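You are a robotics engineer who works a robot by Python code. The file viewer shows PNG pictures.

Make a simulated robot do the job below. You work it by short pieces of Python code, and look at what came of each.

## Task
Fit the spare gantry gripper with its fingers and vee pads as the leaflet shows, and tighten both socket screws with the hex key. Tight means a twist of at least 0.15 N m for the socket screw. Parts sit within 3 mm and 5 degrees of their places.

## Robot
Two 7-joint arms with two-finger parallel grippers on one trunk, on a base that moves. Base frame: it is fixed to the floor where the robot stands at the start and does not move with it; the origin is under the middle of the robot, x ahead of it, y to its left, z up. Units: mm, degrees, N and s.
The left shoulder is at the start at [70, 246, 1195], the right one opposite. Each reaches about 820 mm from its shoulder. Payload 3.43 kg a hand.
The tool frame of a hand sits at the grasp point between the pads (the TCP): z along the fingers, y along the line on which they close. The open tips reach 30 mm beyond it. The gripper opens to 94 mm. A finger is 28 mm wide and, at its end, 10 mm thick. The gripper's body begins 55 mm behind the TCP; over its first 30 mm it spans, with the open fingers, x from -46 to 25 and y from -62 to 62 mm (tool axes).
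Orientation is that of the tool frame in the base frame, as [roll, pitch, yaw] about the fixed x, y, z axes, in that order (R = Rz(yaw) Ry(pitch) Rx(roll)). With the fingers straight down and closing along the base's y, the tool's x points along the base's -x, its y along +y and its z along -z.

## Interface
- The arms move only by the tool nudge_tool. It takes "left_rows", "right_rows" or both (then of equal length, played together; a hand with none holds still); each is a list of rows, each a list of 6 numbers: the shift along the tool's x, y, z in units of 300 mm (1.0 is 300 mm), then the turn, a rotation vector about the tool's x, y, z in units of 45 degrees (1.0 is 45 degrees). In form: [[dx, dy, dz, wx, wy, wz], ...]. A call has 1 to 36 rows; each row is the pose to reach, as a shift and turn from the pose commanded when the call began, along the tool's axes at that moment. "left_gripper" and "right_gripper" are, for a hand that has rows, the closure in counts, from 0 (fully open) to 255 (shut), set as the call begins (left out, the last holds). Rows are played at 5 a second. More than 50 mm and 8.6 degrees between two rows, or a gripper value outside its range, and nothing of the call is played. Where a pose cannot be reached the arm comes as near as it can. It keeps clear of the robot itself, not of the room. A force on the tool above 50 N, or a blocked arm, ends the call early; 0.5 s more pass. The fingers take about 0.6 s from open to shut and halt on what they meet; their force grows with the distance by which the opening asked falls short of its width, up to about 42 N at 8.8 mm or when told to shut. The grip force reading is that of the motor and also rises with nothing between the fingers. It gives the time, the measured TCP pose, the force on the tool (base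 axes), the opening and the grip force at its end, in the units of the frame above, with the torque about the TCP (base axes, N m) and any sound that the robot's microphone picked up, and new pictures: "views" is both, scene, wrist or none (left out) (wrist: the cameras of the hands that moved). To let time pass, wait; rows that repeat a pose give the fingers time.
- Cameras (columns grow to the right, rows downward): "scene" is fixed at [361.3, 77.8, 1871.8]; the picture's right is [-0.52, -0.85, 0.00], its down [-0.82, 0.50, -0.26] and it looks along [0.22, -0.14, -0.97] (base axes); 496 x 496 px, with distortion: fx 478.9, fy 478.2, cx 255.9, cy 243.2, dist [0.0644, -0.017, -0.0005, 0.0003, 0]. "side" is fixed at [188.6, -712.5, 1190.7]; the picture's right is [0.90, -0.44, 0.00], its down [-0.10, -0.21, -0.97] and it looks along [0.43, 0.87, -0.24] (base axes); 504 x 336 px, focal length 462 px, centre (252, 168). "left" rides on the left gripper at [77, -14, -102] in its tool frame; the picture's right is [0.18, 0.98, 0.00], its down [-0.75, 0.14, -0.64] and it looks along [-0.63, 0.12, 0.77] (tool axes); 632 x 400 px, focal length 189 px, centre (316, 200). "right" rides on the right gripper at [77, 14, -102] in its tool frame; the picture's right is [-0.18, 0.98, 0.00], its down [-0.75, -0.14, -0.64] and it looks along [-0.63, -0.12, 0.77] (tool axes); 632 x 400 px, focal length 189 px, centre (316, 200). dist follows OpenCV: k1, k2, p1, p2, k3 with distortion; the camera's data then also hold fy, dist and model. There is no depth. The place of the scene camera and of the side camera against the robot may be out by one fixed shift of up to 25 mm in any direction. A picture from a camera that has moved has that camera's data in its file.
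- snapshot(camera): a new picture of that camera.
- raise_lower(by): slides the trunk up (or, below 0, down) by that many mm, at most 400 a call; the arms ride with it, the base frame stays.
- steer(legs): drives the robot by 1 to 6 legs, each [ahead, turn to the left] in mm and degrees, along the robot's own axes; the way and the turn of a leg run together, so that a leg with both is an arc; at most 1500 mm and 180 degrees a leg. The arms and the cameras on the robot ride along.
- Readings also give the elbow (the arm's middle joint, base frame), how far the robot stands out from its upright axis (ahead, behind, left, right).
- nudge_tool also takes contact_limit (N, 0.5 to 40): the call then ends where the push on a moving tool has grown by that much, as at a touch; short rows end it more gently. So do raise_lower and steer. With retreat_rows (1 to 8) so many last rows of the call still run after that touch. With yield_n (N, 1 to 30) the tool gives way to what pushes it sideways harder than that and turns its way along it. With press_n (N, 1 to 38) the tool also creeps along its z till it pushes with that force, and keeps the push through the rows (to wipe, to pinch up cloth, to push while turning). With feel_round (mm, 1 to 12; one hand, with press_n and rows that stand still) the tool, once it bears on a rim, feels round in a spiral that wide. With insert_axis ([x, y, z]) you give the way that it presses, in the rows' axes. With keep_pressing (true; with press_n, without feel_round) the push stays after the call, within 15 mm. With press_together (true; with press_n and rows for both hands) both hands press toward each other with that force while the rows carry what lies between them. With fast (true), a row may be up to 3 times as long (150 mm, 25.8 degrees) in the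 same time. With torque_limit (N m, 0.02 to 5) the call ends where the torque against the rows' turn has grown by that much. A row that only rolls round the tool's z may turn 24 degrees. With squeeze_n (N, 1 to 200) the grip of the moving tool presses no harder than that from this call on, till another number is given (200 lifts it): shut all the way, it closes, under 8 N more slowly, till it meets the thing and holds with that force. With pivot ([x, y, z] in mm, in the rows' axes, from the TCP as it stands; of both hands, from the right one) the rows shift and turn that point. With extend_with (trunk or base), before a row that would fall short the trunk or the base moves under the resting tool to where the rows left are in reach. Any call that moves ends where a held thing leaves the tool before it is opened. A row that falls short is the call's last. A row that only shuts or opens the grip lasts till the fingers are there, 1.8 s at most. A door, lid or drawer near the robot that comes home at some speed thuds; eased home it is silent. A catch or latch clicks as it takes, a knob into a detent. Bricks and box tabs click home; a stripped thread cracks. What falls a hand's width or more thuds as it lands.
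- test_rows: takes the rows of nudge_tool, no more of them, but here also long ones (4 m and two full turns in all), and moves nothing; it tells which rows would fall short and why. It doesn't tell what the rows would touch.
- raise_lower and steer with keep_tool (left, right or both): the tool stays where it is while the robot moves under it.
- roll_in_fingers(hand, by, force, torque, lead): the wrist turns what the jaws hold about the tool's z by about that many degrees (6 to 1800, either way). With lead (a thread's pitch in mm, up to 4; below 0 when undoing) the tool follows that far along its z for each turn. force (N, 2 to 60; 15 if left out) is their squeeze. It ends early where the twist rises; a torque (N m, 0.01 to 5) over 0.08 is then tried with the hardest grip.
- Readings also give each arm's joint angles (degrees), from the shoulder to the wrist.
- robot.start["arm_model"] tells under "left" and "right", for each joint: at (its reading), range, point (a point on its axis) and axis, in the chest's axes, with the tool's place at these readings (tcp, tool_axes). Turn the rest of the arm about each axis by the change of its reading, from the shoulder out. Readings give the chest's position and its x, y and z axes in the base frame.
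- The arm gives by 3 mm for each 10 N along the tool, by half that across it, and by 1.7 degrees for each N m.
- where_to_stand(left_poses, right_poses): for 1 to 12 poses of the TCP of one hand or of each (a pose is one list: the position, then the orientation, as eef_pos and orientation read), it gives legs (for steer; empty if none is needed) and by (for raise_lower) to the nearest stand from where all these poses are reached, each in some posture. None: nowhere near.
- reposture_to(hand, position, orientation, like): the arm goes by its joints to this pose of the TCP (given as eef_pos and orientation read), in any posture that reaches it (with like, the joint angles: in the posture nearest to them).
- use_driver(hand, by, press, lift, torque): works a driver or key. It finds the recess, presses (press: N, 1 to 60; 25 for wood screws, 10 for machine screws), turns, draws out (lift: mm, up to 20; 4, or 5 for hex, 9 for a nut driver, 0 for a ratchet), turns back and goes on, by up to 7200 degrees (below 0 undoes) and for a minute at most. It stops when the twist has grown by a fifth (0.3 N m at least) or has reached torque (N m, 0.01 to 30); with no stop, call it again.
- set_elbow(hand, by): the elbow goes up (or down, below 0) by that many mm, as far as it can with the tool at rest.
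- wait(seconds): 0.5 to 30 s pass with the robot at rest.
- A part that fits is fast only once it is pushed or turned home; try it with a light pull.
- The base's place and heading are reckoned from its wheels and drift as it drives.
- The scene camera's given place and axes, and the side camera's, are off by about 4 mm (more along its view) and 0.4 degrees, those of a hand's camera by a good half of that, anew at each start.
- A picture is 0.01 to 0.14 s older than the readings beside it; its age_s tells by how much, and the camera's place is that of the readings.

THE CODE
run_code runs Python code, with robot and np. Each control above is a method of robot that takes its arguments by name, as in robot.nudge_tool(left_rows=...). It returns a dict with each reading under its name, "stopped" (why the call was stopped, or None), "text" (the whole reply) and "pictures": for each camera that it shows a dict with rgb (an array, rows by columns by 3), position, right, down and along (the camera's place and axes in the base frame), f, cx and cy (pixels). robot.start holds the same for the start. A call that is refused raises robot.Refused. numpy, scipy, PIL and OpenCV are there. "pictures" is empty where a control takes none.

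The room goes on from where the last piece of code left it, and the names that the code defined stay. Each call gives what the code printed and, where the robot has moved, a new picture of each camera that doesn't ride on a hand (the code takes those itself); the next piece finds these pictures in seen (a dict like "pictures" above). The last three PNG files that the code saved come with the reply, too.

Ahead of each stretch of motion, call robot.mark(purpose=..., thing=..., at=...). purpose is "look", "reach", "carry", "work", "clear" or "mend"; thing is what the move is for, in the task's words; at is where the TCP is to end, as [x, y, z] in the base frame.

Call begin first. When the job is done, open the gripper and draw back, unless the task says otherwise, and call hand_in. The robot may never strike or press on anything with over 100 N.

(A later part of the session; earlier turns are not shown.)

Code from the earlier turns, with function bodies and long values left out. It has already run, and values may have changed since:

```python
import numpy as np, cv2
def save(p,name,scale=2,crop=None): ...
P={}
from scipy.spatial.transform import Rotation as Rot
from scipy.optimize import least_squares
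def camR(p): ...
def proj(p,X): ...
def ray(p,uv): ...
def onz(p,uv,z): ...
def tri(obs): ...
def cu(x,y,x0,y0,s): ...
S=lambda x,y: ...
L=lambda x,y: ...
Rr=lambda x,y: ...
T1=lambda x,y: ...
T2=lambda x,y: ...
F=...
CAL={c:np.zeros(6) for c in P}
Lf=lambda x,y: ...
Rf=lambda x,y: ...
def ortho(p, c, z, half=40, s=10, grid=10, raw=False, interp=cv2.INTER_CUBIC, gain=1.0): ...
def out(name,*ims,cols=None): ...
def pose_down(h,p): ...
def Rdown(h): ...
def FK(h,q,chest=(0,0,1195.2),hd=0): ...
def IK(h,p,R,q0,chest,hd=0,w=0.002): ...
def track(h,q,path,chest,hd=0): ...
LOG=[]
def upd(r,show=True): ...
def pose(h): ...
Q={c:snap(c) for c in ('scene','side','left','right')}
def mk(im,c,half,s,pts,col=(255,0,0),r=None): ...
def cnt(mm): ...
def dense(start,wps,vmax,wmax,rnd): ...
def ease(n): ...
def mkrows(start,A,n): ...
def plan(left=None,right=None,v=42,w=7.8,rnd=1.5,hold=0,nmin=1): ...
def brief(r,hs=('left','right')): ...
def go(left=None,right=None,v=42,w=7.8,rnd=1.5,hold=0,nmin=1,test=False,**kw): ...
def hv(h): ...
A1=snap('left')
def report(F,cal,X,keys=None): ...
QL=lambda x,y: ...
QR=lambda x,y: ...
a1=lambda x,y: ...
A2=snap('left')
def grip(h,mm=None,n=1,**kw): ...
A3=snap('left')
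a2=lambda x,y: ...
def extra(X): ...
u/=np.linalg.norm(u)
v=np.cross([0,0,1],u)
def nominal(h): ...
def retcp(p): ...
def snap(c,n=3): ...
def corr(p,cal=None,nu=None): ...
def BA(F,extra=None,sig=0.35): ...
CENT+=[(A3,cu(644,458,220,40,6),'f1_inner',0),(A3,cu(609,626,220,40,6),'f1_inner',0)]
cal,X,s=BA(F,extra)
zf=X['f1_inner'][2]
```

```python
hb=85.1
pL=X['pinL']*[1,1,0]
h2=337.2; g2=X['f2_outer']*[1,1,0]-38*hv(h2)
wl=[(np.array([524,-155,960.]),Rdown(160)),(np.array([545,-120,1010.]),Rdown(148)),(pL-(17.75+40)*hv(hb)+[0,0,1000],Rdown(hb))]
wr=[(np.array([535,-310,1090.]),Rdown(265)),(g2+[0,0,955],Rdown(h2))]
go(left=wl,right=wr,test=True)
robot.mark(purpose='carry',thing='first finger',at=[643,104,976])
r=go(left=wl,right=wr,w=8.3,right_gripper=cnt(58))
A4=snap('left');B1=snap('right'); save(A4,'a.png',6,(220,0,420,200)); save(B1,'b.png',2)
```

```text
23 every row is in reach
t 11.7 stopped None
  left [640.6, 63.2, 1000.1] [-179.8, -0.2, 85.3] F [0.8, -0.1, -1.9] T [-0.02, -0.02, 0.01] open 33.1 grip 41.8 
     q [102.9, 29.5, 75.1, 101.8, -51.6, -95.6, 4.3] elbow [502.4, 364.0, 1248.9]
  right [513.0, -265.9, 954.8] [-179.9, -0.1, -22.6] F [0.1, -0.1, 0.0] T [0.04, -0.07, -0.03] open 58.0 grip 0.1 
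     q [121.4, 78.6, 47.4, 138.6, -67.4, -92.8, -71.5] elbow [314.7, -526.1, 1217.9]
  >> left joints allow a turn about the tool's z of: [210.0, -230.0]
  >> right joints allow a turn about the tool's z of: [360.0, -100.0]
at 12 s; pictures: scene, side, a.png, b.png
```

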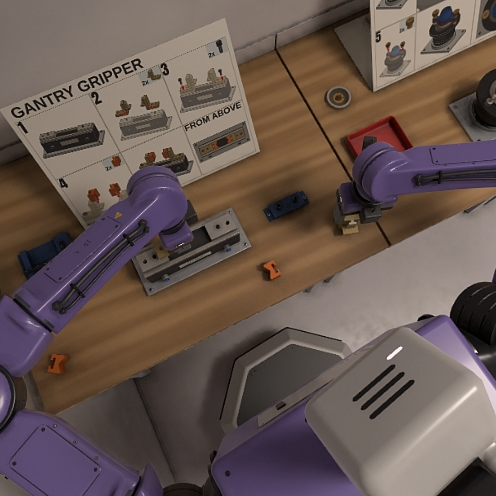

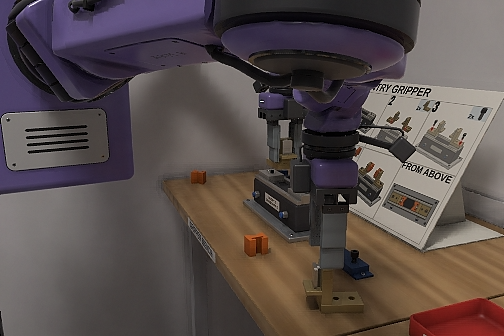

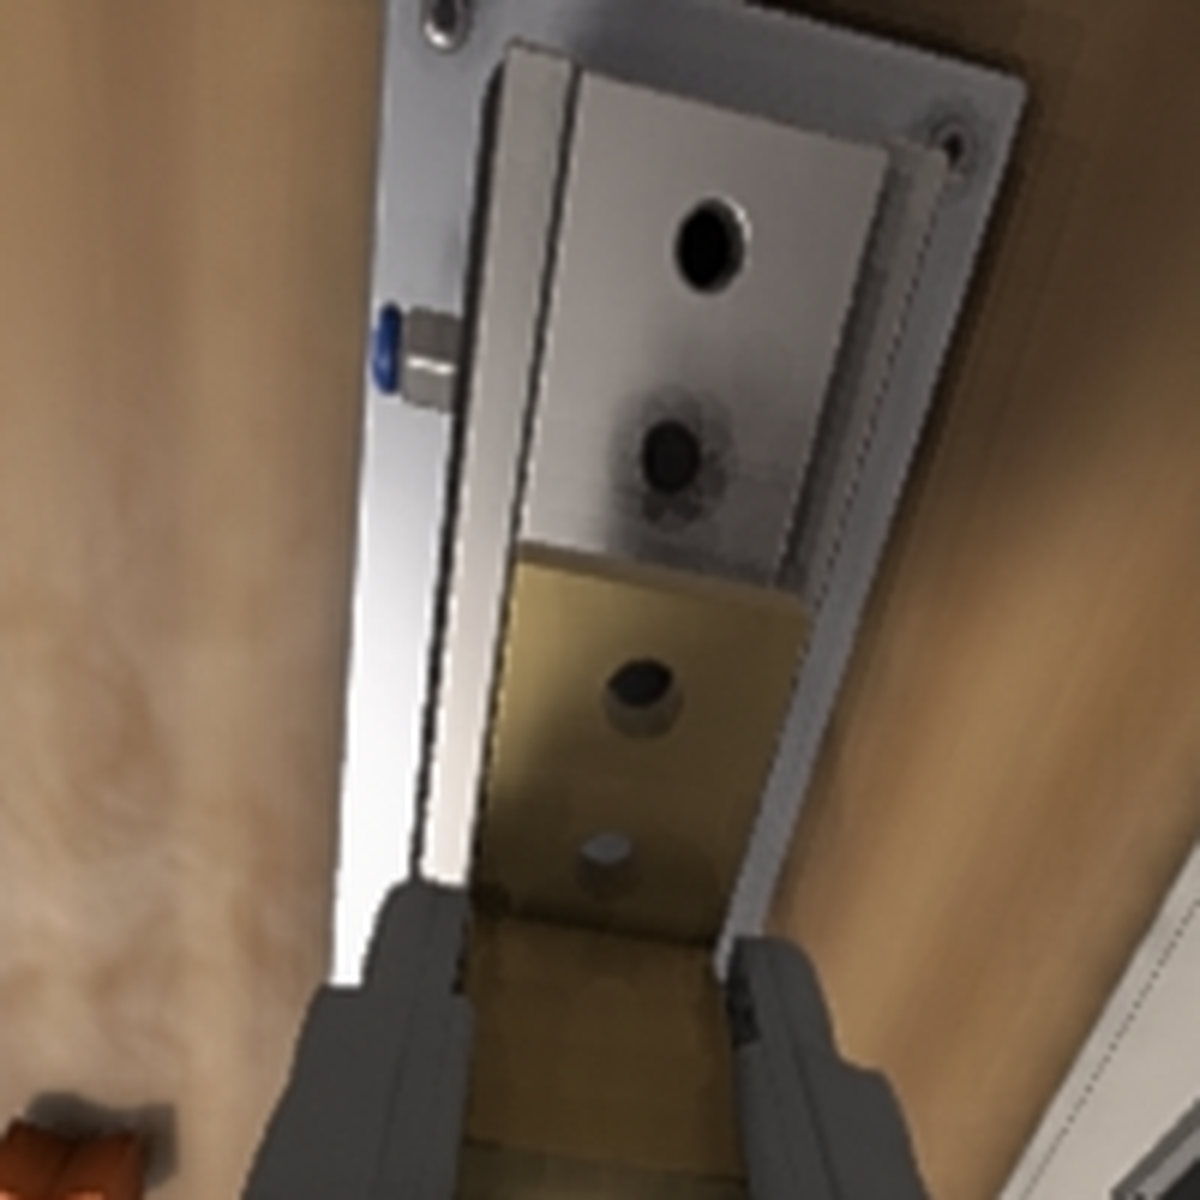

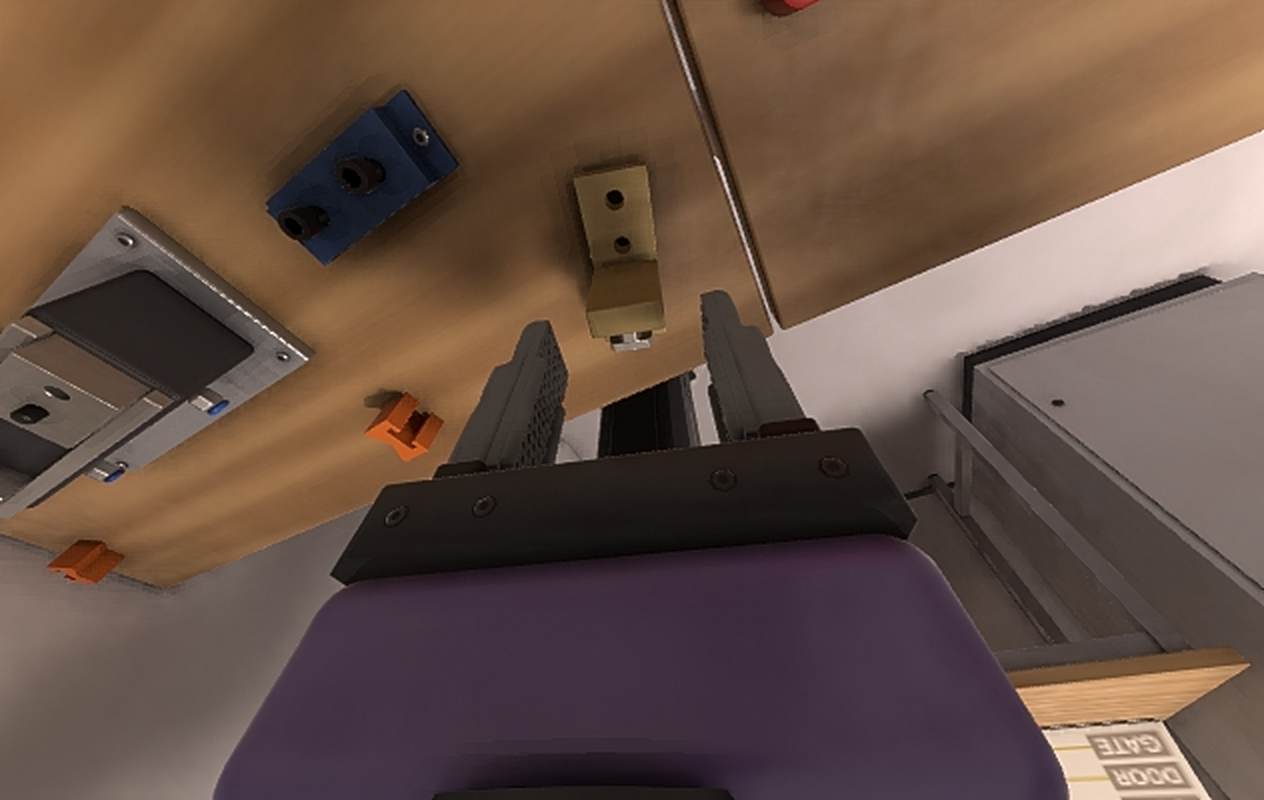

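```python
out('a.png',ortho(A4,(645.5,132),929,(26,26),20,grid=5,gain=1.6),ortho(A4,(645.5,122),935,(16,12),20,grid=5,gain=2.5))
save(B1,'b.png',6,(120,30,360,190))
save(A4,'c.png',2)
```

```text
at 12 s; pictures: b.png, c.png
```

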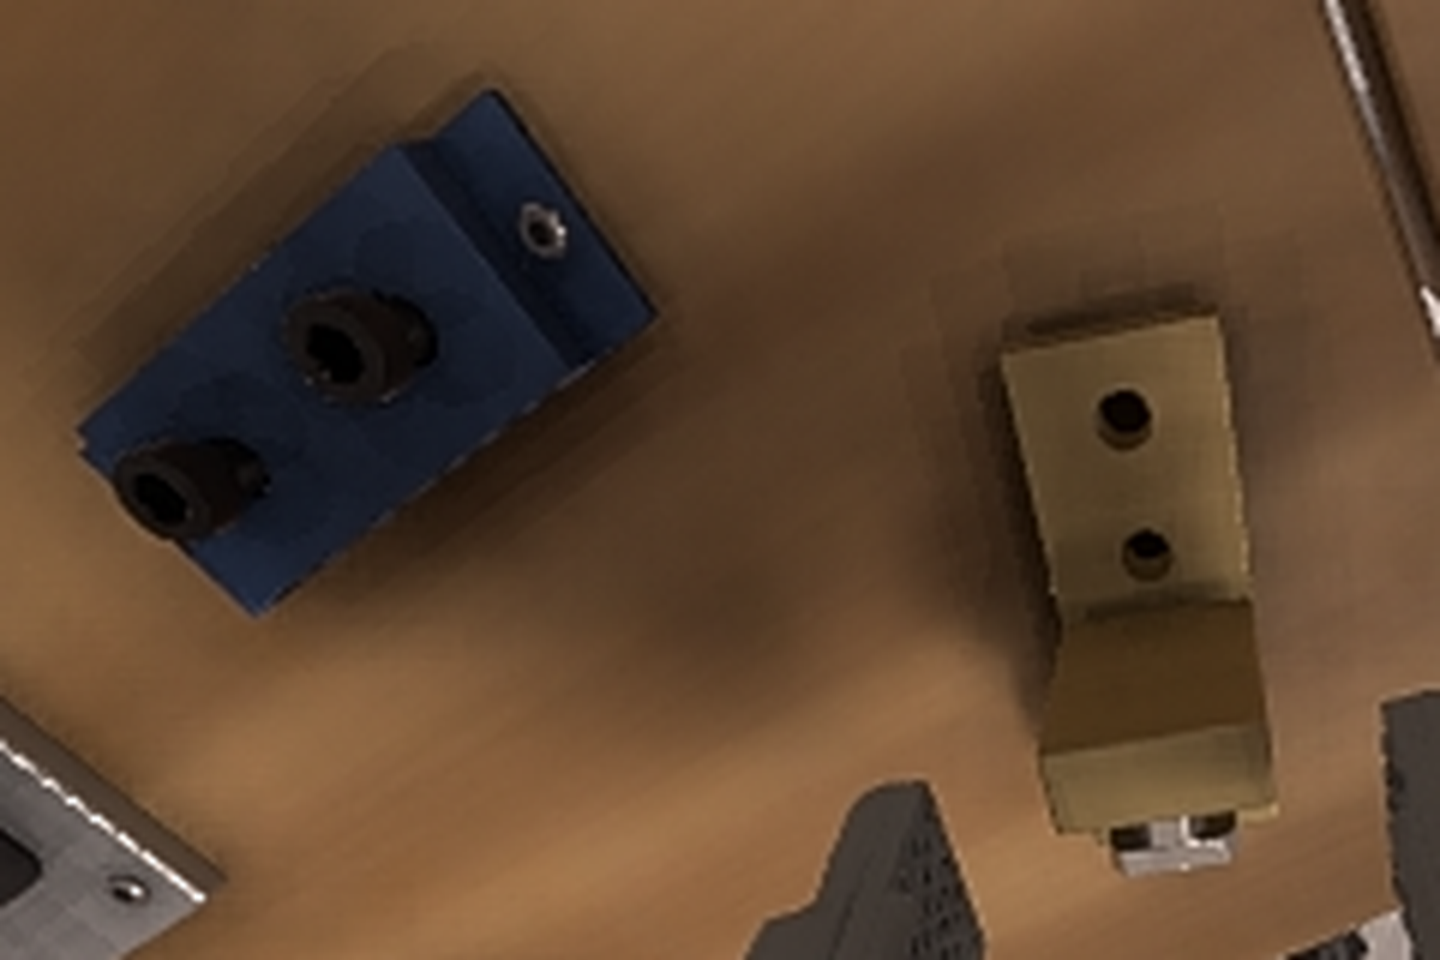

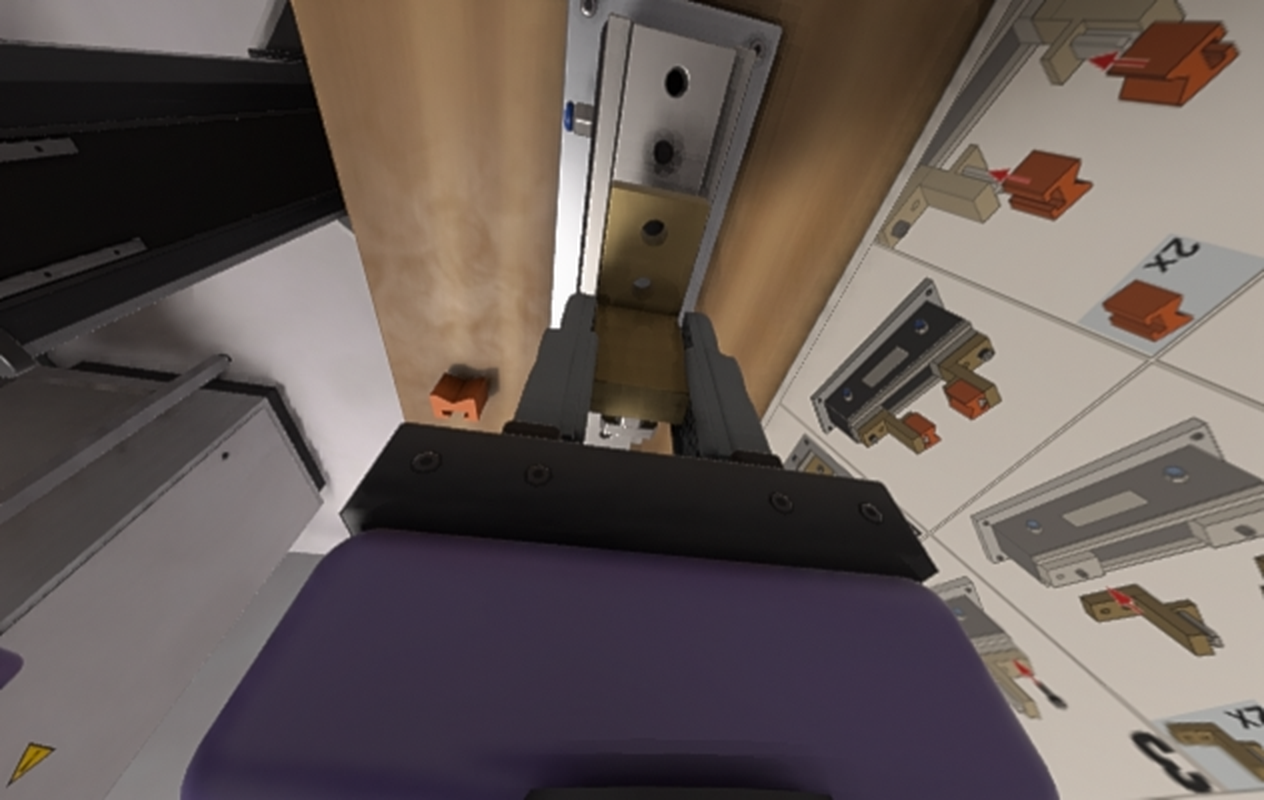

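View /workdir/runs/start0/a.png

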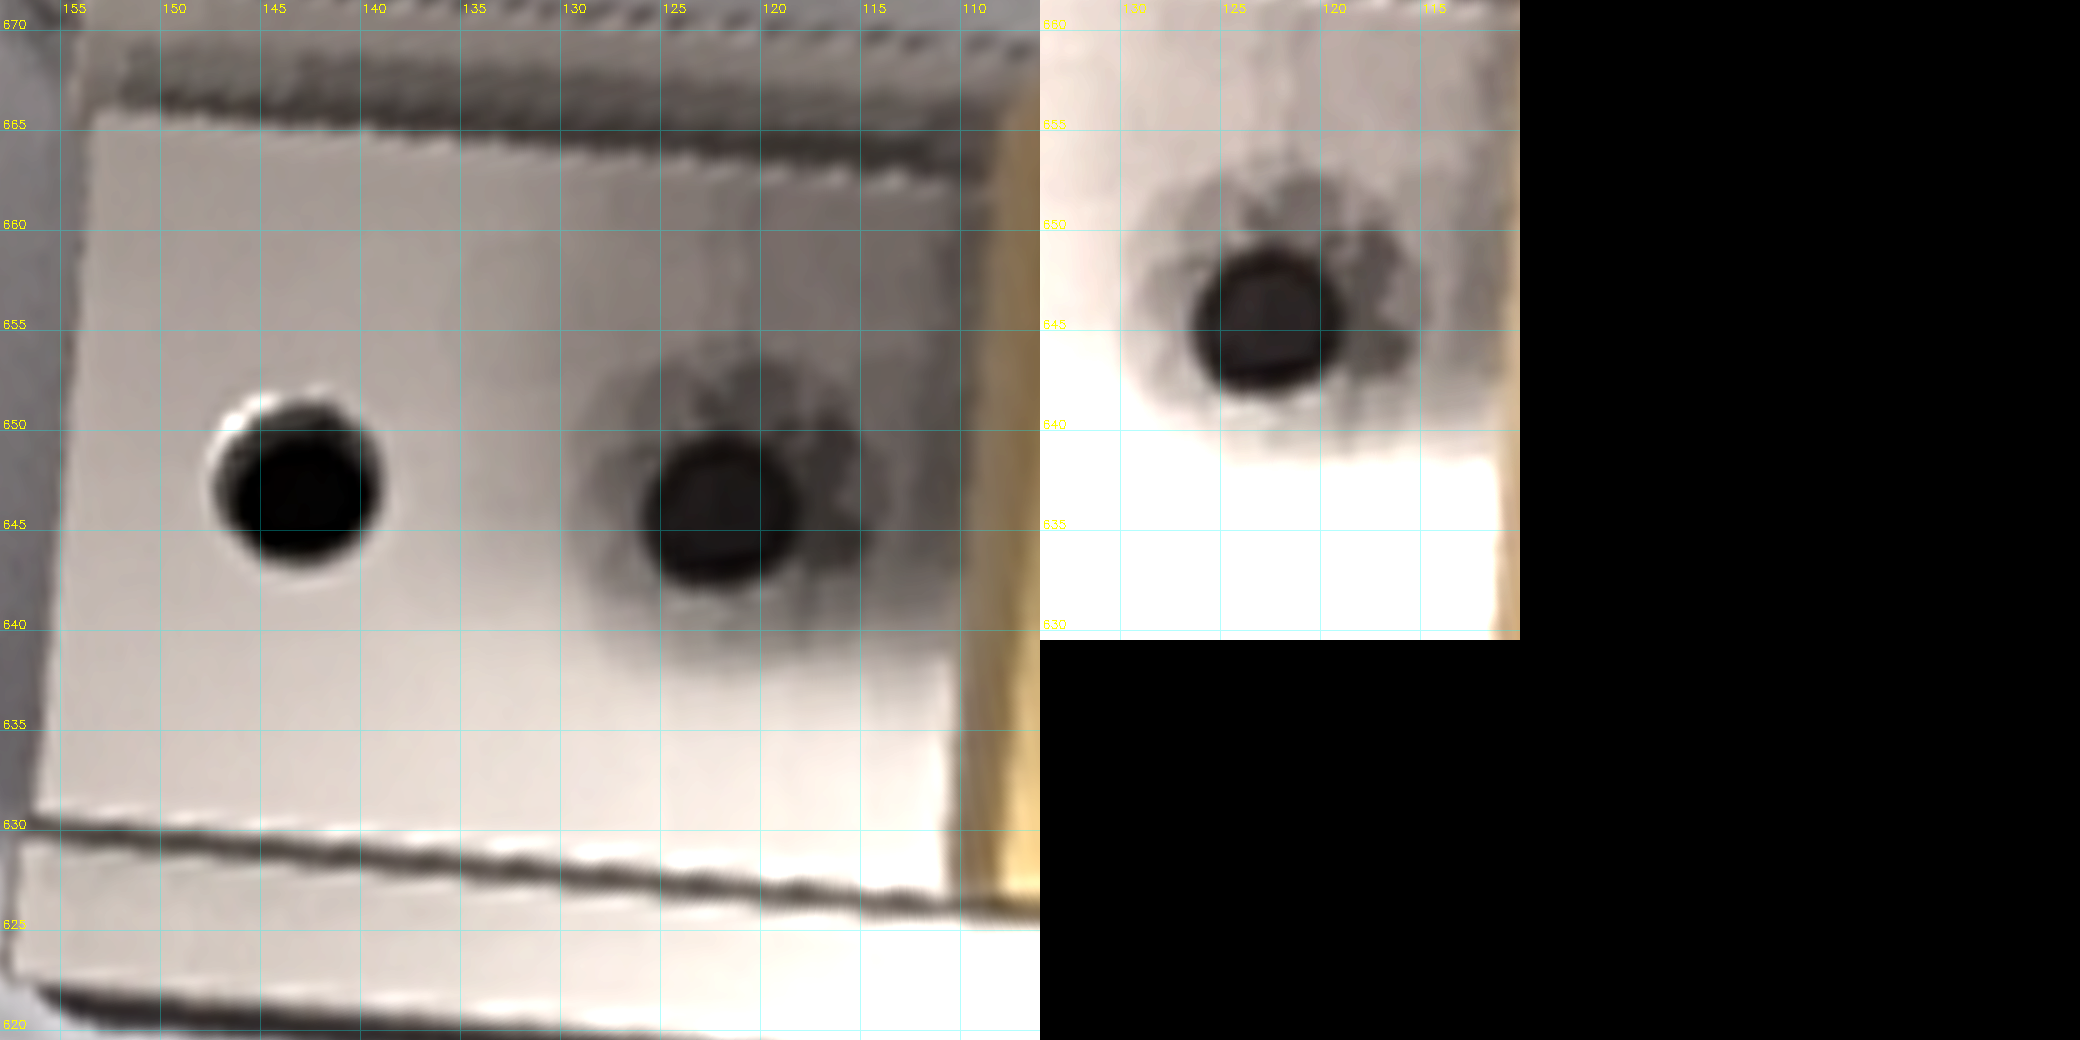

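```python
def ob(p,x,y,z): return (p,proj(corr(p),[x,y,z])[0])
b1=lambda x,y:(B1,cu(x,y,120,30,6)); a4=lambda x,y:(A4,cu(x,y,220,0,6))
F['holeL'].append(ob(A4,647.3,143.2,929)); F['pinL'].append(ob(A4,645.65,122.1,929)); F['bolt2'].append(a4(446,14))
for k,o in {'f2_outer':[b1(1125,419)],'f2foot1':[b1(1221,316)],'f2foot2':[b1(1003,352)],'f2tD':[b1(1268,722)],'f2tC':[b1(1041,758)],'f2tB':[b1(1058,833)],'f2tA':[b1(1276,810)],'tabscrew':[b1(543,230)],'screwB':[b1(335,353)],'screwA':[b1(160,494)],
 'holeR':[(B1,np.array([57/2,392/2]))],'bolt1':[(B1,np.array([283/2,357/2]))]}.items(): F[k]=F[k]+o
F['f2_inner']=[b1(1147,555),QR(218,562),S(935,888)]
F['bolt3']=[b1(128,888),QR(1036,989),QL(785,600),S(900,476)]
def extra(X): return [(X['f1_outer'][2]-X['f1_inner'][2])/.2,(X['f1_outer'][2]-X['f2_outer'][2])/.3,(X['f2_inner'][2]-X['f2_outer'][2])/.2,(X['holeL'][2]-X['holeR'][2])/.3,(X['f1root1'][2]-X['f1_inner'][2])/.3,(X['f1root2'][2]-X['f1_inner'][2])/.3]
cal,X,s=BA(F,extra); print(cal); report(F,cal,X,[k for k in F if k.startswith(('hole','pin','f2','screw','bolt','f1_'))])
zf=X['f1_inner'][2]
for nm,(x,y) in {'outer':(644,458),'inner':(609,626),'c1':(519,316),'c2':(813,378)}.items():
    Y=onz(corr(A3),cu(x,y,220,40,6),zf); print(nm,Y,A3['tcp'][1].T@(Y-A3['tcp'][0]))
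print(A4['nu'],B1['nu'])
```

```text
{'scene': array([ 0.07,  1.16,  7.22,  0.26, -0.46,  0.11]), 'side': array([ 0.76, -1.42, -1.31,  0.59,  0.29, -0.35]), 'left': array([-0.69,  0.5 , -0.29, -0.  ,  0.35, -0.09]), 'right': array([ 1.17, -0.92, -0.5 ,  0.07,  0.15,  0.14]), 'shift': array([ -0.98,  -6.7 , -11.09]), 'drift': array([1.02, 0.3 , 0.08])}
holeR [632.   -36.65 926.85] [('si', [0.0, -0.5]), ('le', [0.1, -0.1]), ('ri', [-0.1, -0.2]), ('le', [0.2, 0.2]), ('ri', [-0.6, -0.1]), ('ri', [0.0, 0.1])]
pinR [633.96 -15.56 931.43] [('si', [-0.2, 0.1]), ('le', [-0.0, -0.1]), ('ri', [-0.0, 0.2]), ('le', [0.0, 0.0])]
holeL [647.29 143.11 926.83] [('si', [0.0, -0.1]), ('le', [-0.1, -0.1]), ('ri', [0.1, -0.2]), ('sc', [0.1, -0.2]), ('le', [0.1, 0.2]), ('le', [-0.0, -0.0])]
pinL [645.35 122.21 931.  ] [('si', [-0.0, 0.3]), ('le', [-0.1, -0.1]), ('ri', [0.2, 0.0]), ('sc', [0.1, -0.2]), ('le', [0.3, 0.0]), ('le', [0.0, 0.0])]
f1_outer [ 486.75 -144.82  859.84] [('si', [0.1, -0.0]), ('le', [0.3, 0.1]), ('ri', [0.0, -0.1]), ('sc', [0.1, 0.0]), ('ri', [-0.1, -0.2]), ('le', [0.0, -0.1]), ('le', [-0.1, 0.2])]
f1_inner [ 506.44 -151.98  859.86] [('si', [-0.0, 0.0]), ('le', [0.2, 0.3]), ('ri', [-0.4, -0.2]), ('sc', [0.3, 0.1]), ('ri', [0.1, -0.0]), ('le', [0.1, -0.0]), ('le', [-0.1, 0.1])]
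f2_outer [ 548.89 -279.33  859.77] [('si', [0.2, -0.1]), ('le', [0.1, 0.1]), ('sc', [0.2, 0.1]), ('ri', [-0.1, -0.1]), ('ri', [-0.0, 0.1])]
screwA [ 621.88 -156.3   878.49] [('si', [0.2, 0.4]), ('le', [-0.2, 0.2]), ('sc', [-0.0, -0.2]), ('le', [-0.0, 0.2]), ('ri', [0.7, 0.6]), ('ri', [0.2, 0.3])]
screwB [ 618.18 -196.16  879.16] [('si', [-0.1, 0.2]), ('le', [0.5, -0.0]), ('sc', [0.3, -0.1]), ('le', [-0.2, -0.1]), ('ri', [0.4, 0.2]), ('ri', [-0.0, -0.1])]
bolt1 [590.1  -53.64 859.05] [('le', [0.3, 0.2]), ('ri', [0.6, 0.0]), ('le', [-0.3, -0.2]), ('ri', [0.1, 0.1]), ('le', [-0.3, -0.2]), ('ri', [-0.1, -0.1])]
bolt2 [608.67 166.66 857.33] [('le', [-0.1, 0.1]), ('ri', [-0.1, -0.1]), ('si', [0.1, -0.0]), ('le', [0.8, 0.0]), ('le', [-0.0, 0.0])]
f2tA [ 502.59 -276.45  909.55] [('le', [0.0, -0.4]), ('sc', [-0.3, -0.2]), ('si', [-0.9, -0.6]), ('ri', [-0.1, -0.1]), ('ri', [0.0, -0.9])]
f2tB [ 515.66 -246.49  908.64] [('le', [0.9, 0.9]), ('sc', [0.3, 0.3]), ('si', [0.0, -0.1]), ('ri', [-0.2, 0.1]), ('ri', [0.2, 0.1])]
f2tC [ 527.45 -252.18  909.56] [('le', [-0.3, 0.5]), ('sc', [-0.0, 0.1]), ('si', [-0.2, 0.0]), ('ri', [-0.1, -0.3]), ('ri', [-0.1, -0.1])]
f2tD [ 514.25 -281.9   909.22] [('le', [-0.2, -0.3]), ('sc', [-0.7, -0.2]), ('si', [-0.0, 0.1]), ('ri', [0.1, 0.1]), ('ri', [0.0, 0.0])]
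f2foot1 [ 552.58 -299.37  859.04] [('le', [-0.1, -0.9]), ('sc', [-0.1, 0.1]), ('si', [-0.1, -0.1]), ('ri', [0.2, -0.2]), ('ri', [-0.0, -0.3])]
f2foot2 [ 566.51 -268.47  857.95] [('le', [-0.4, 0.4]), ('sc', [-0.2, 0.4]), ('si', [0.9, 0.1]), ('ri', [-0.7, -0.4]), ('ri', [-0.2, 0.2])]
f2shelf1 [ 484.48 -267.81  879.23] [('le', [0.1, -0.5]), ('sc', [-0.0, -0.6]), ('si', [0.3, 0.0]), ('ri', [0.4, -0.1])]
f2shelf2 [ 497.27 -237.72  878.35] [('le', [-0.8, 0.2]), ('sc', [-0.2, -0.6]), ('si', [-0.2, 0.3]), ('ri', [0.3, -0.1])]
f2_inner [ 529.69 -270.55  859.76] [('ri', [0.1, 0.2]), ('ri', [0.1, 0.2]), ('si', [0.1, 0.1])]
bolt3 [636.53 -63.9  853.99] [('ri', [-35.2, -35.3]), ('ri', [0.6, -15.7]), ('le', [-1.0, -19.6]), ('si', [-13.7, 5.3])]
outer [ 486.31 -144.68  859.86] [38.5  -0.04 37.4 ]
inner [ 506.09 -151.81  859.86] [17.47  0.02 37.48]
c1 [ 469.39 -156.24  859.86] [ 50.44 -16.69  37.39]
c2 [ 480.95 -124.81  859.86] [50.33 16.8  37.33]
[-0.    0.03  0.02  0.01  0.    0.  ] [-0.03 -0.01 -0.01 -0.    0.06 -0.  ]
at 12 s; pictures: none, as the robot has not moved
```

```python
F['bolt3']=[(B1,np.array([126/2,240/2])),QR(1036,989),QL(785,600),S(900,476)]
cal,X,s=BA(F,extra); print(cal); report(F,cal,X,['holeL','pinL','holeR','pinR','bolt3','f2_inner','f2_outer'])
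zf=X['f1_inner'][2]
Yi=onz(corr(A3),cu(609,626,220,40,6),zf); hin=A3['tcp'][1].T@(Yi-A3['tcp'][0]); print(hin,zf)
d=X['holeL']-X['holeR']; hb=np.degrees(np.arctan2(d[1],d[0])); print(hb,np.linalg.norm(d))
pinL=(X['holeL']-21*hv(hb))*.5+X['pinL']*.5; print(X['holeL']-21*hv(hb),X['pinL'])
```

```text
{'scene': array([ 0.01,  0.93,  5.98,  0.2 , -0.44,  0.1 ]), 'side': array([ 0.55, -1.21, -1.36,  0.45,  0.23, -0.17]), 'left': array([-0.75,  0.58, -0.21,  0.01,  0.33, -0.09]), 'right': array([ 1.01, -1.29, -0.78,  0.17,  0.1 ,  0.17]), 'shift': array([ -1.74,  -6.59, -12.77]), 'drift': array([0.98, 0.35, 0.03])}
holeL [647.27 142.97 927.13] [('si', [0.0, 0.1]), ('le', [-0.0, -0.2]), ('ri', [-0.0, -0.3]), ('sc', [0.1, -0.2]), ('le', [0.1, 0.2]), ('le', [0.0, -0.0])]
pinL [645.31 122.1  931.49] [('si', [-0.0, 0.4]), ('le', [0.0, -0.0]), ('ri', [0.2, 0.0]), ('sc', [0.1, -0.2]), ('le', [0.3, 0.0]), ('le', [0.0, 0.1])]
holeR [631.86 -36.79 927.06] [('si', [-0.0, -0.3]), ('le', [0.1, -0.1]), ('ri', [-0.2, -0.3]), ('le', [0.1, 0.1]), ('ri', [-0.5, -0.2]), ('ri', [-0.1, 0.1])]
pinR [633.94 -15.59 931.88] [('si', [-0.2, 0.1]), ('le', [-0.0, -0.1]), ('ri', [0.0, 0.2]), ('le', [-0.0, 0.0])]
bolt3 [670.01 -59.62 858.17] [('ri', [0.1, -0.1]), ('ri', [-0.0, 0.3]), ('le', [0.3, -0.3]), ('si', [0.1, -0.4])]
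f2_inner [ 529.75 -270.63  859.85] [('ri', [0.1, 0.2]), ('ri', [0.1, 0.2]), ('si', [0.1, 0.1])]
f2_outer [ 548.96 -279.37  859.86] [('si', [0.2, -0.0]), ('le', [0.1, 0.2]), ('sc', [0.2, 0.1]), ('ri', [-0.1, -0.1]), ('ri', [-0.0, 0.1])]
[17.34  0.02 37.44] 859.9032527153223
85.1005391839255 180.42010672650906
[645.48 122.05 927.13] [645.31 122.1  931.49]
at 12 s; pictures: none, as the robot has not moved
```

```python
tL=np.array([645.4,122.1,0])-17.35*hv(hb)
r=go(left=[(tL-6*hv(hb)+[0,0,996],Rdown(hb)),(tL+[0,0,987],Rdown(hb))],v=22)
print(tL,pose('left')[0]-tL)
```

```text
t 13.2 stopped None
  left [642.6, 103.8, 987.2] [-179.7, -0.3, 85.0] F [-0.3, -0.7, -1.6] T [-0.06, 0.0, 0.02] open 33.1 grip 41.8 
     q [102.1, 36.6, 74.1, 105.3, -54.1, -95.1, 0.3] elbow [482.6, 396.8, 1235.2]
  >> left joints allow a turn about the tool's z of: [210.0, -240.0]
[643.92 104.81   0.  ] [ -1.32  -1.01 987.2 ]
at 13 s; pictures: scene, side
```

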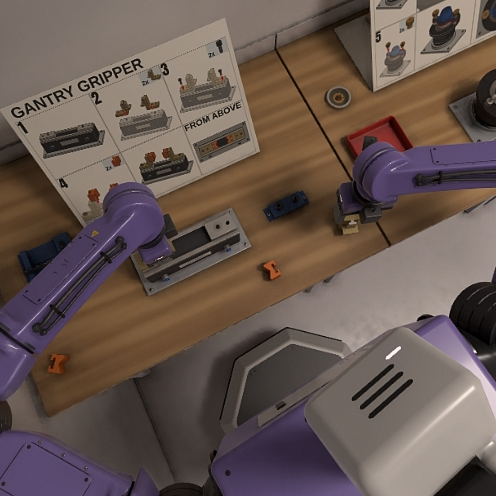

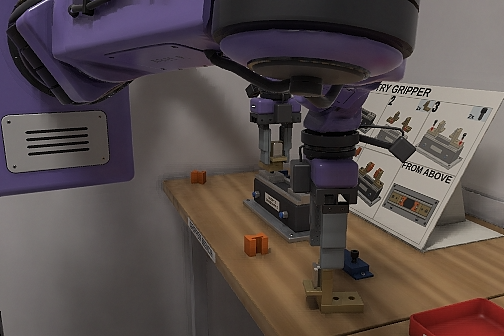

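```python
print(LOG[-1])
A5=snap('left'); save(A5,'a.png',8,(270,50,390,180))
```

```text
time: 13.2
left_eef_pos: [642.6, 103.8, 987.2]
left_orientation: [-179.7, -0.3, 85.0]
left_wrist_force: [-0.3, -0.7, -1.6]
left_torque: [-0.06, 0.0, 0.02]
left_opening: 33.1
left_grip_force: 41.8
left_joint angles: [102.1, 36.6, 74.1, 105.3, -54.1, -95.1, 0.3]
left_elbow: [482.6, 396.8, 1235.2]
right_eef_pos: [513.1, -266.3, 954.9]
right_orientation: [-179.8, -0.2, -22.8]
right_wrist_force: [-0.3, -0.1, -0.5]
right_torque: [-0.02, 0.0, 0.0]
right_opening: 58.0
right_grip_force: 0.1
right_joint angles: [121.7, 78.9, 47.5, 138.7, -66.9, -93.3, -71.4]
right_elbow: [313.1, -525.5, 1216.5]
left joints allow a turn about the tool's z of: [210.0, -240.0]
trunk travel left (down, up): [-775.0, 65.0]
robot x, y, heading: [167.4, -3.5, -0.0]
stands out: [529.0, 272.0, 466.0, 597.0]
chest position: [169.2, -0.2, 1191.5]
chest axes: [[1.0, -0.0027, -0.0002], [0.0027, 1.0, 0.0002], [0.0002, -0.0002, 1.0]]
at 13 s; pictures: a.png
```

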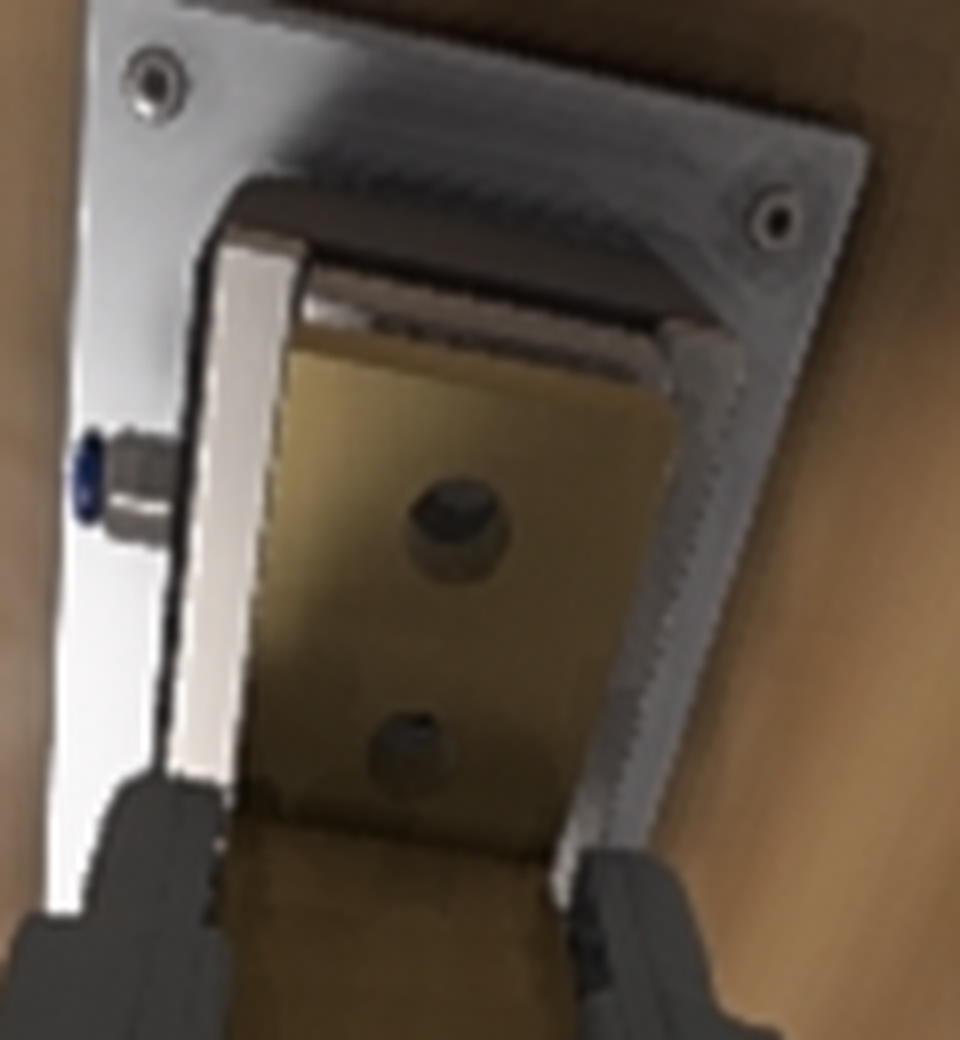

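```python
robot.mark(purpose='carry',thing='first finger',at=[644,105,975])
r=upd(robot.set_elbow(hand='left',by=130),False); brief(r,['left']); print(r['stands out'],r['chest position'])
print(pose('left')[0]-tL)
```

```text
t 14.7 stopped None
  left [644.3, 104.7, 987.3] [-179.8, -0.3, 85.0] F [-0.5, 0.4, -0.8] T [-0.02, 0.04, -0.02] open 33.1 grip 42.1 
     q [131.2, 19.1, 39.4, 105.1, -36.0, -63.3, -22.4] elbow [465.7, 322.3, 1357.8]
[531.0, 272.0, 395.0, 597.0] [168.3, -0.5, 1195.0]
[  0.38  -0.11 987.3 ]
at 15 s; pictures: scene, side
```

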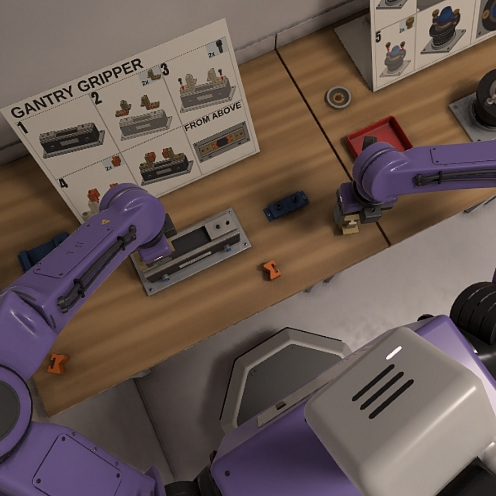

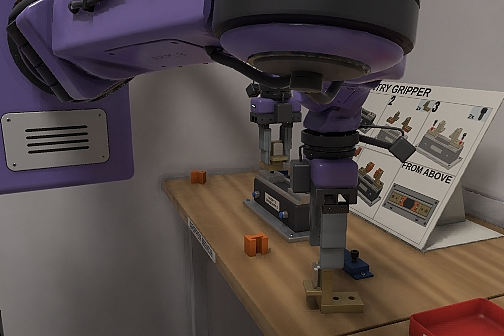

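```python
t,R=pose('left'); print(t+R@[17.35,0,47.4])
r=go(left=[(tL+[0,0,971],Rdown(hb))],v=3,contact_limit=8)
t,R=pose('left'); print(t+R@[17.35,0,47.4])
A6=snap('left'); save(A6,'a.png',8,(270,50,390,180))
```

```text
[645.67 122.25 939.99]
t 16.7 stopped stopped in row 8 (left hand): the force on the tool changed by as much as was asked; the commanded pose now lies on the row's line, as far along as the tool got
  left [642.9, 105.1, 977.7] [179.7, 0.0, 84.9] F [0.1, 0.0, 0.1] T [-0.05, 0.02, 0.01] open 33.1 grip 42.3 
     q [130.2, 18.8, 38.8, 105.2, -37.6, -61.2, -22.4] elbow [467.8, 322.5, 1355.3]
  >> left joints allow a turn about the tool's z of: [170.0, -170.0]
  >> stopped in row 8 (left hand): the force on the tool changed by as much as was asked; the commanded pose now lies on the row's line, as far along as the tool got
[644.69 122.36 930.3 ]
at 17 s; pictures: scene, side, a.png
```

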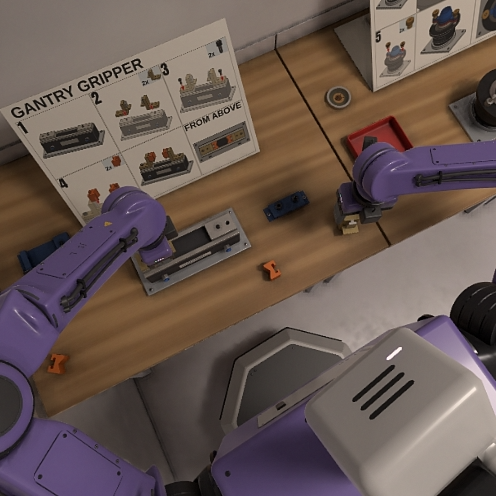

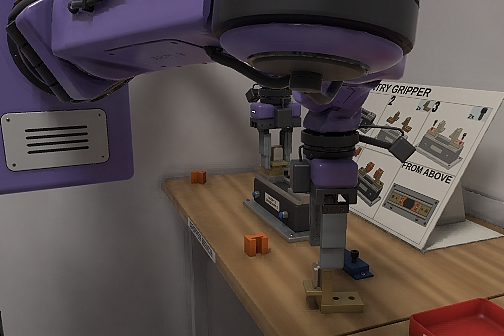

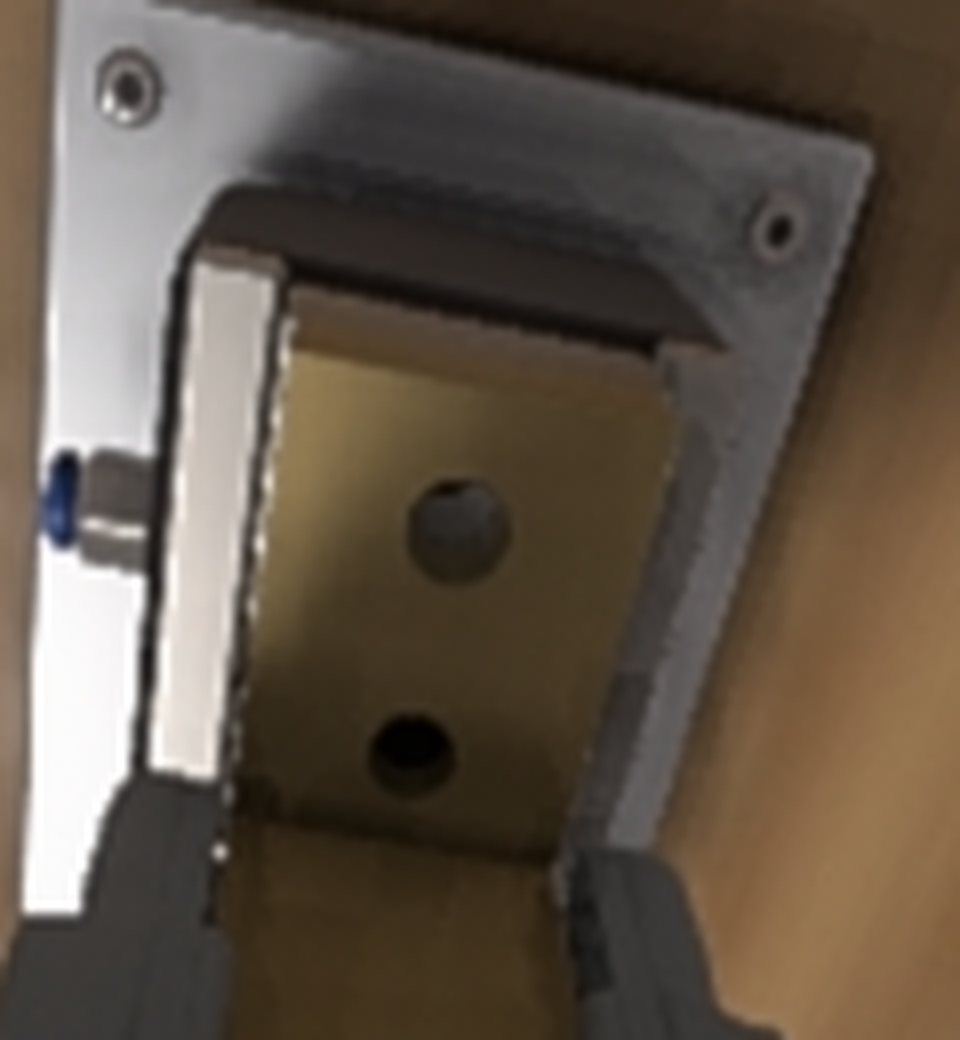

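```python
Sd=snap('side',6); save(Sd,'a.png',12,(240,140,330,215))
print(proj(corr(Sd),[X['holeL'],X['holeR']]))
out('b.png',ortho(A6,(646,140),940,(26,26),18,grid=5,gain=2.2),ortho(A6,(646,140),930,(26,26),18,grid=5,gain=2.2))
```

```text
[[268.35 170.23]
 [306.98 193.05]]
at 17 s; pictures: a.png, b.png
```

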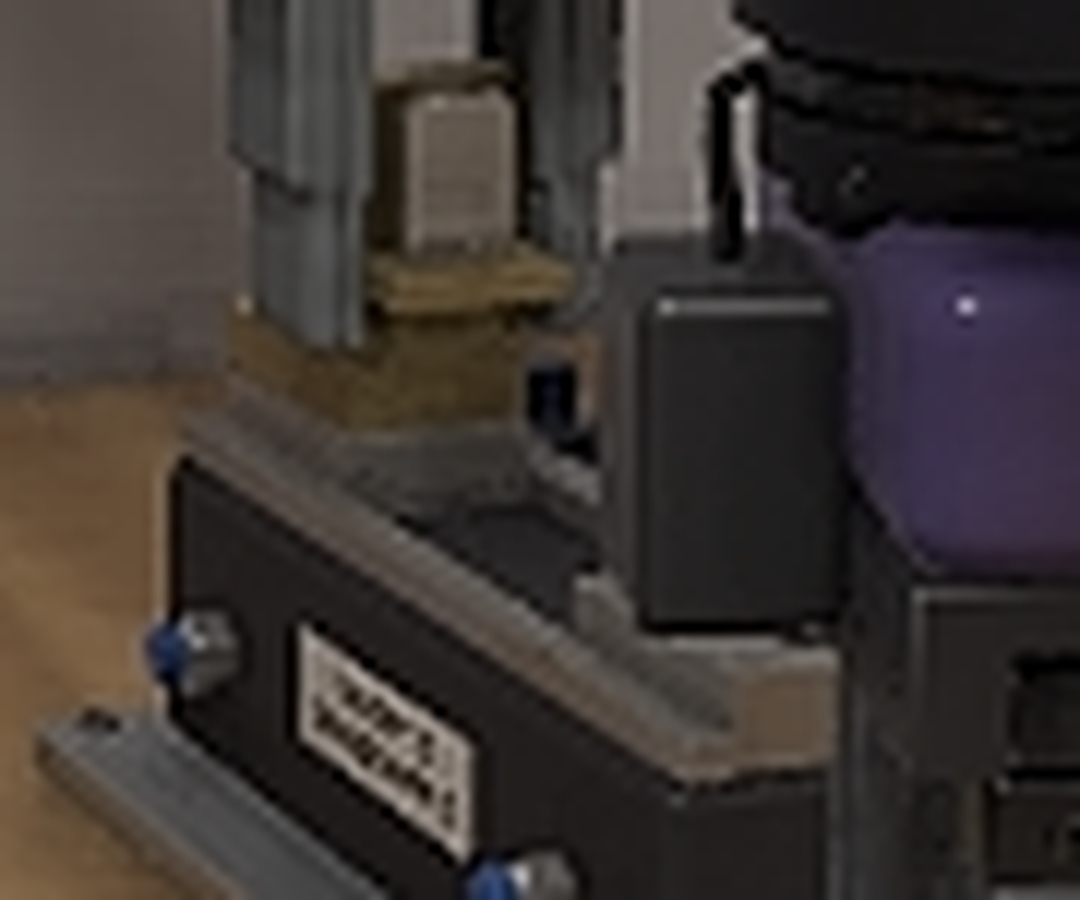

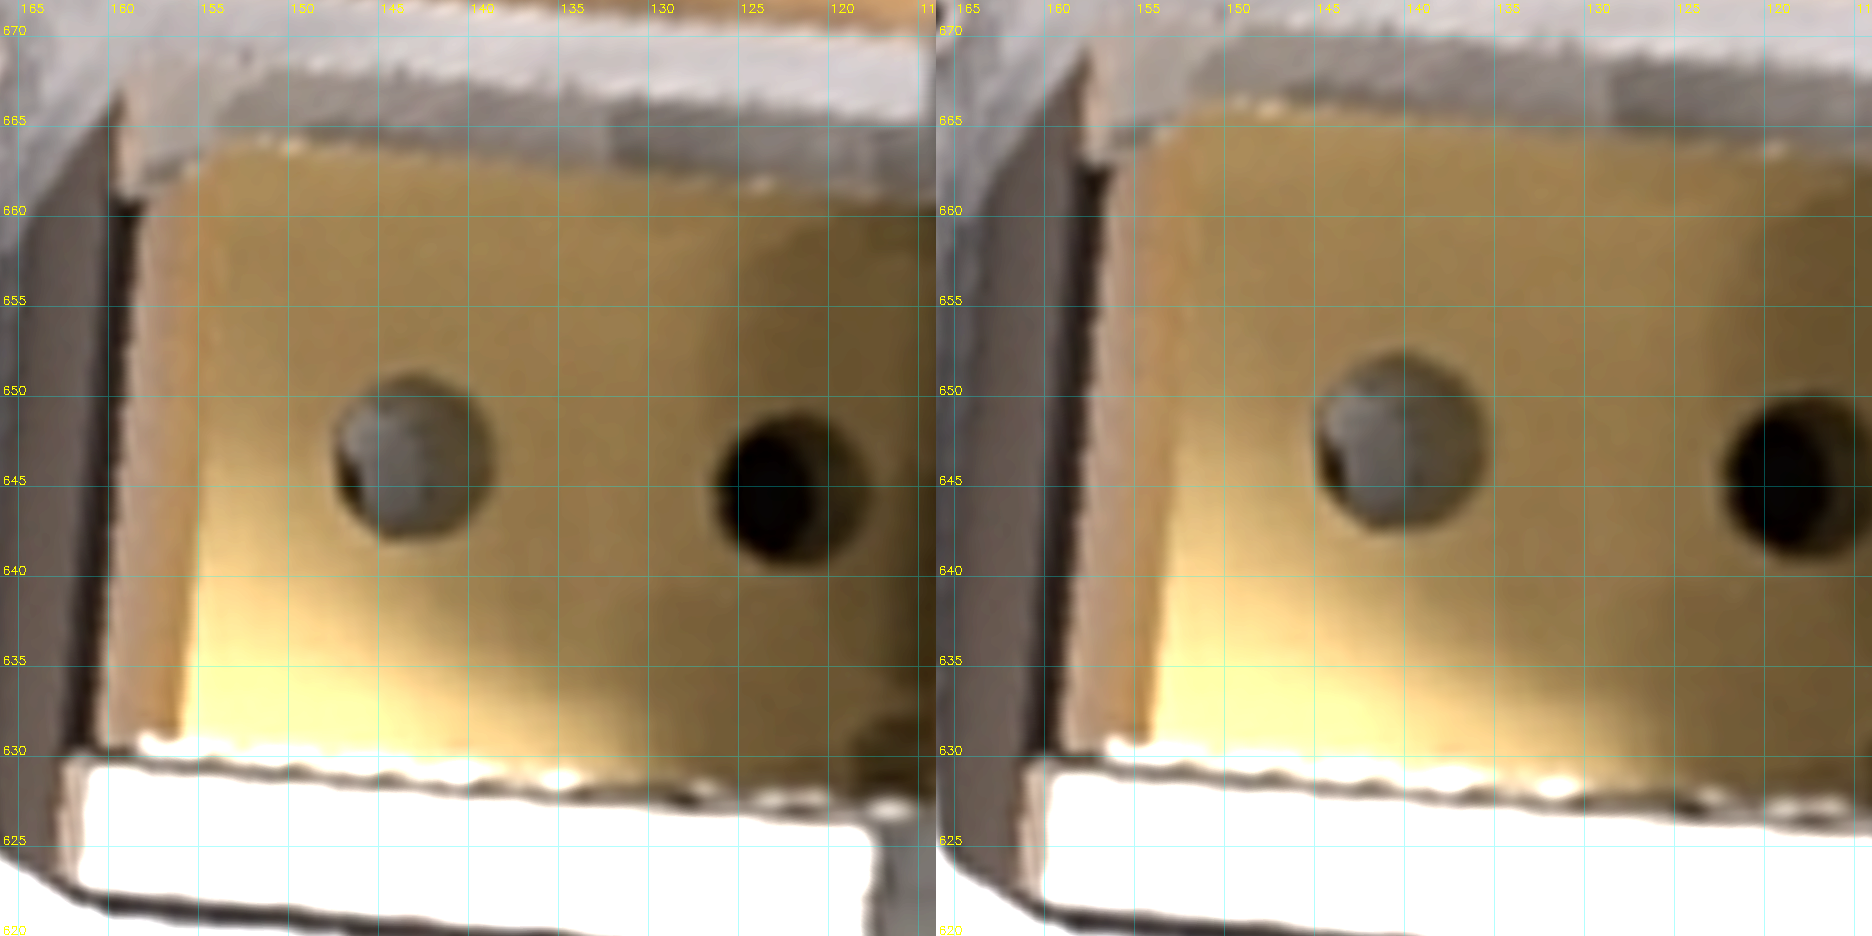

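```python
t,R=pose('left')
r=go(left=[(t+[0.9,0,-1.2],Rdown(hb))],v=3,nmin=2)
t,R=pose('left'); print(t+R@[17.35,0,47.4],t+R@[38.35,0,47.4])
A7=snap('left'); out('b.png',ortho(A7,(646,140),940,(26,26),18,grid=5,gain=2.2))
```

```text
t 17.5 stopped None
  left [643.3, 105.1, 977.6] [180.0, 0.1, 85.3] F [-0.1, 0.3, 2.4] T [0.09, 0.06, -0.01] open 33.1 grip 42.2 
     q [130.0, 18.7, 38.8, 104.8, -37.1, -61.4, -22.4] elbow [468.8, 318.8, 1356.0]
  >> left joints allow a turn about the tool's z of: [170.0, -170.0]
[644.71 122.31 930.17] [646.44 143.24 930.13]
at 18 s; pictures: scene, side, b.png
```

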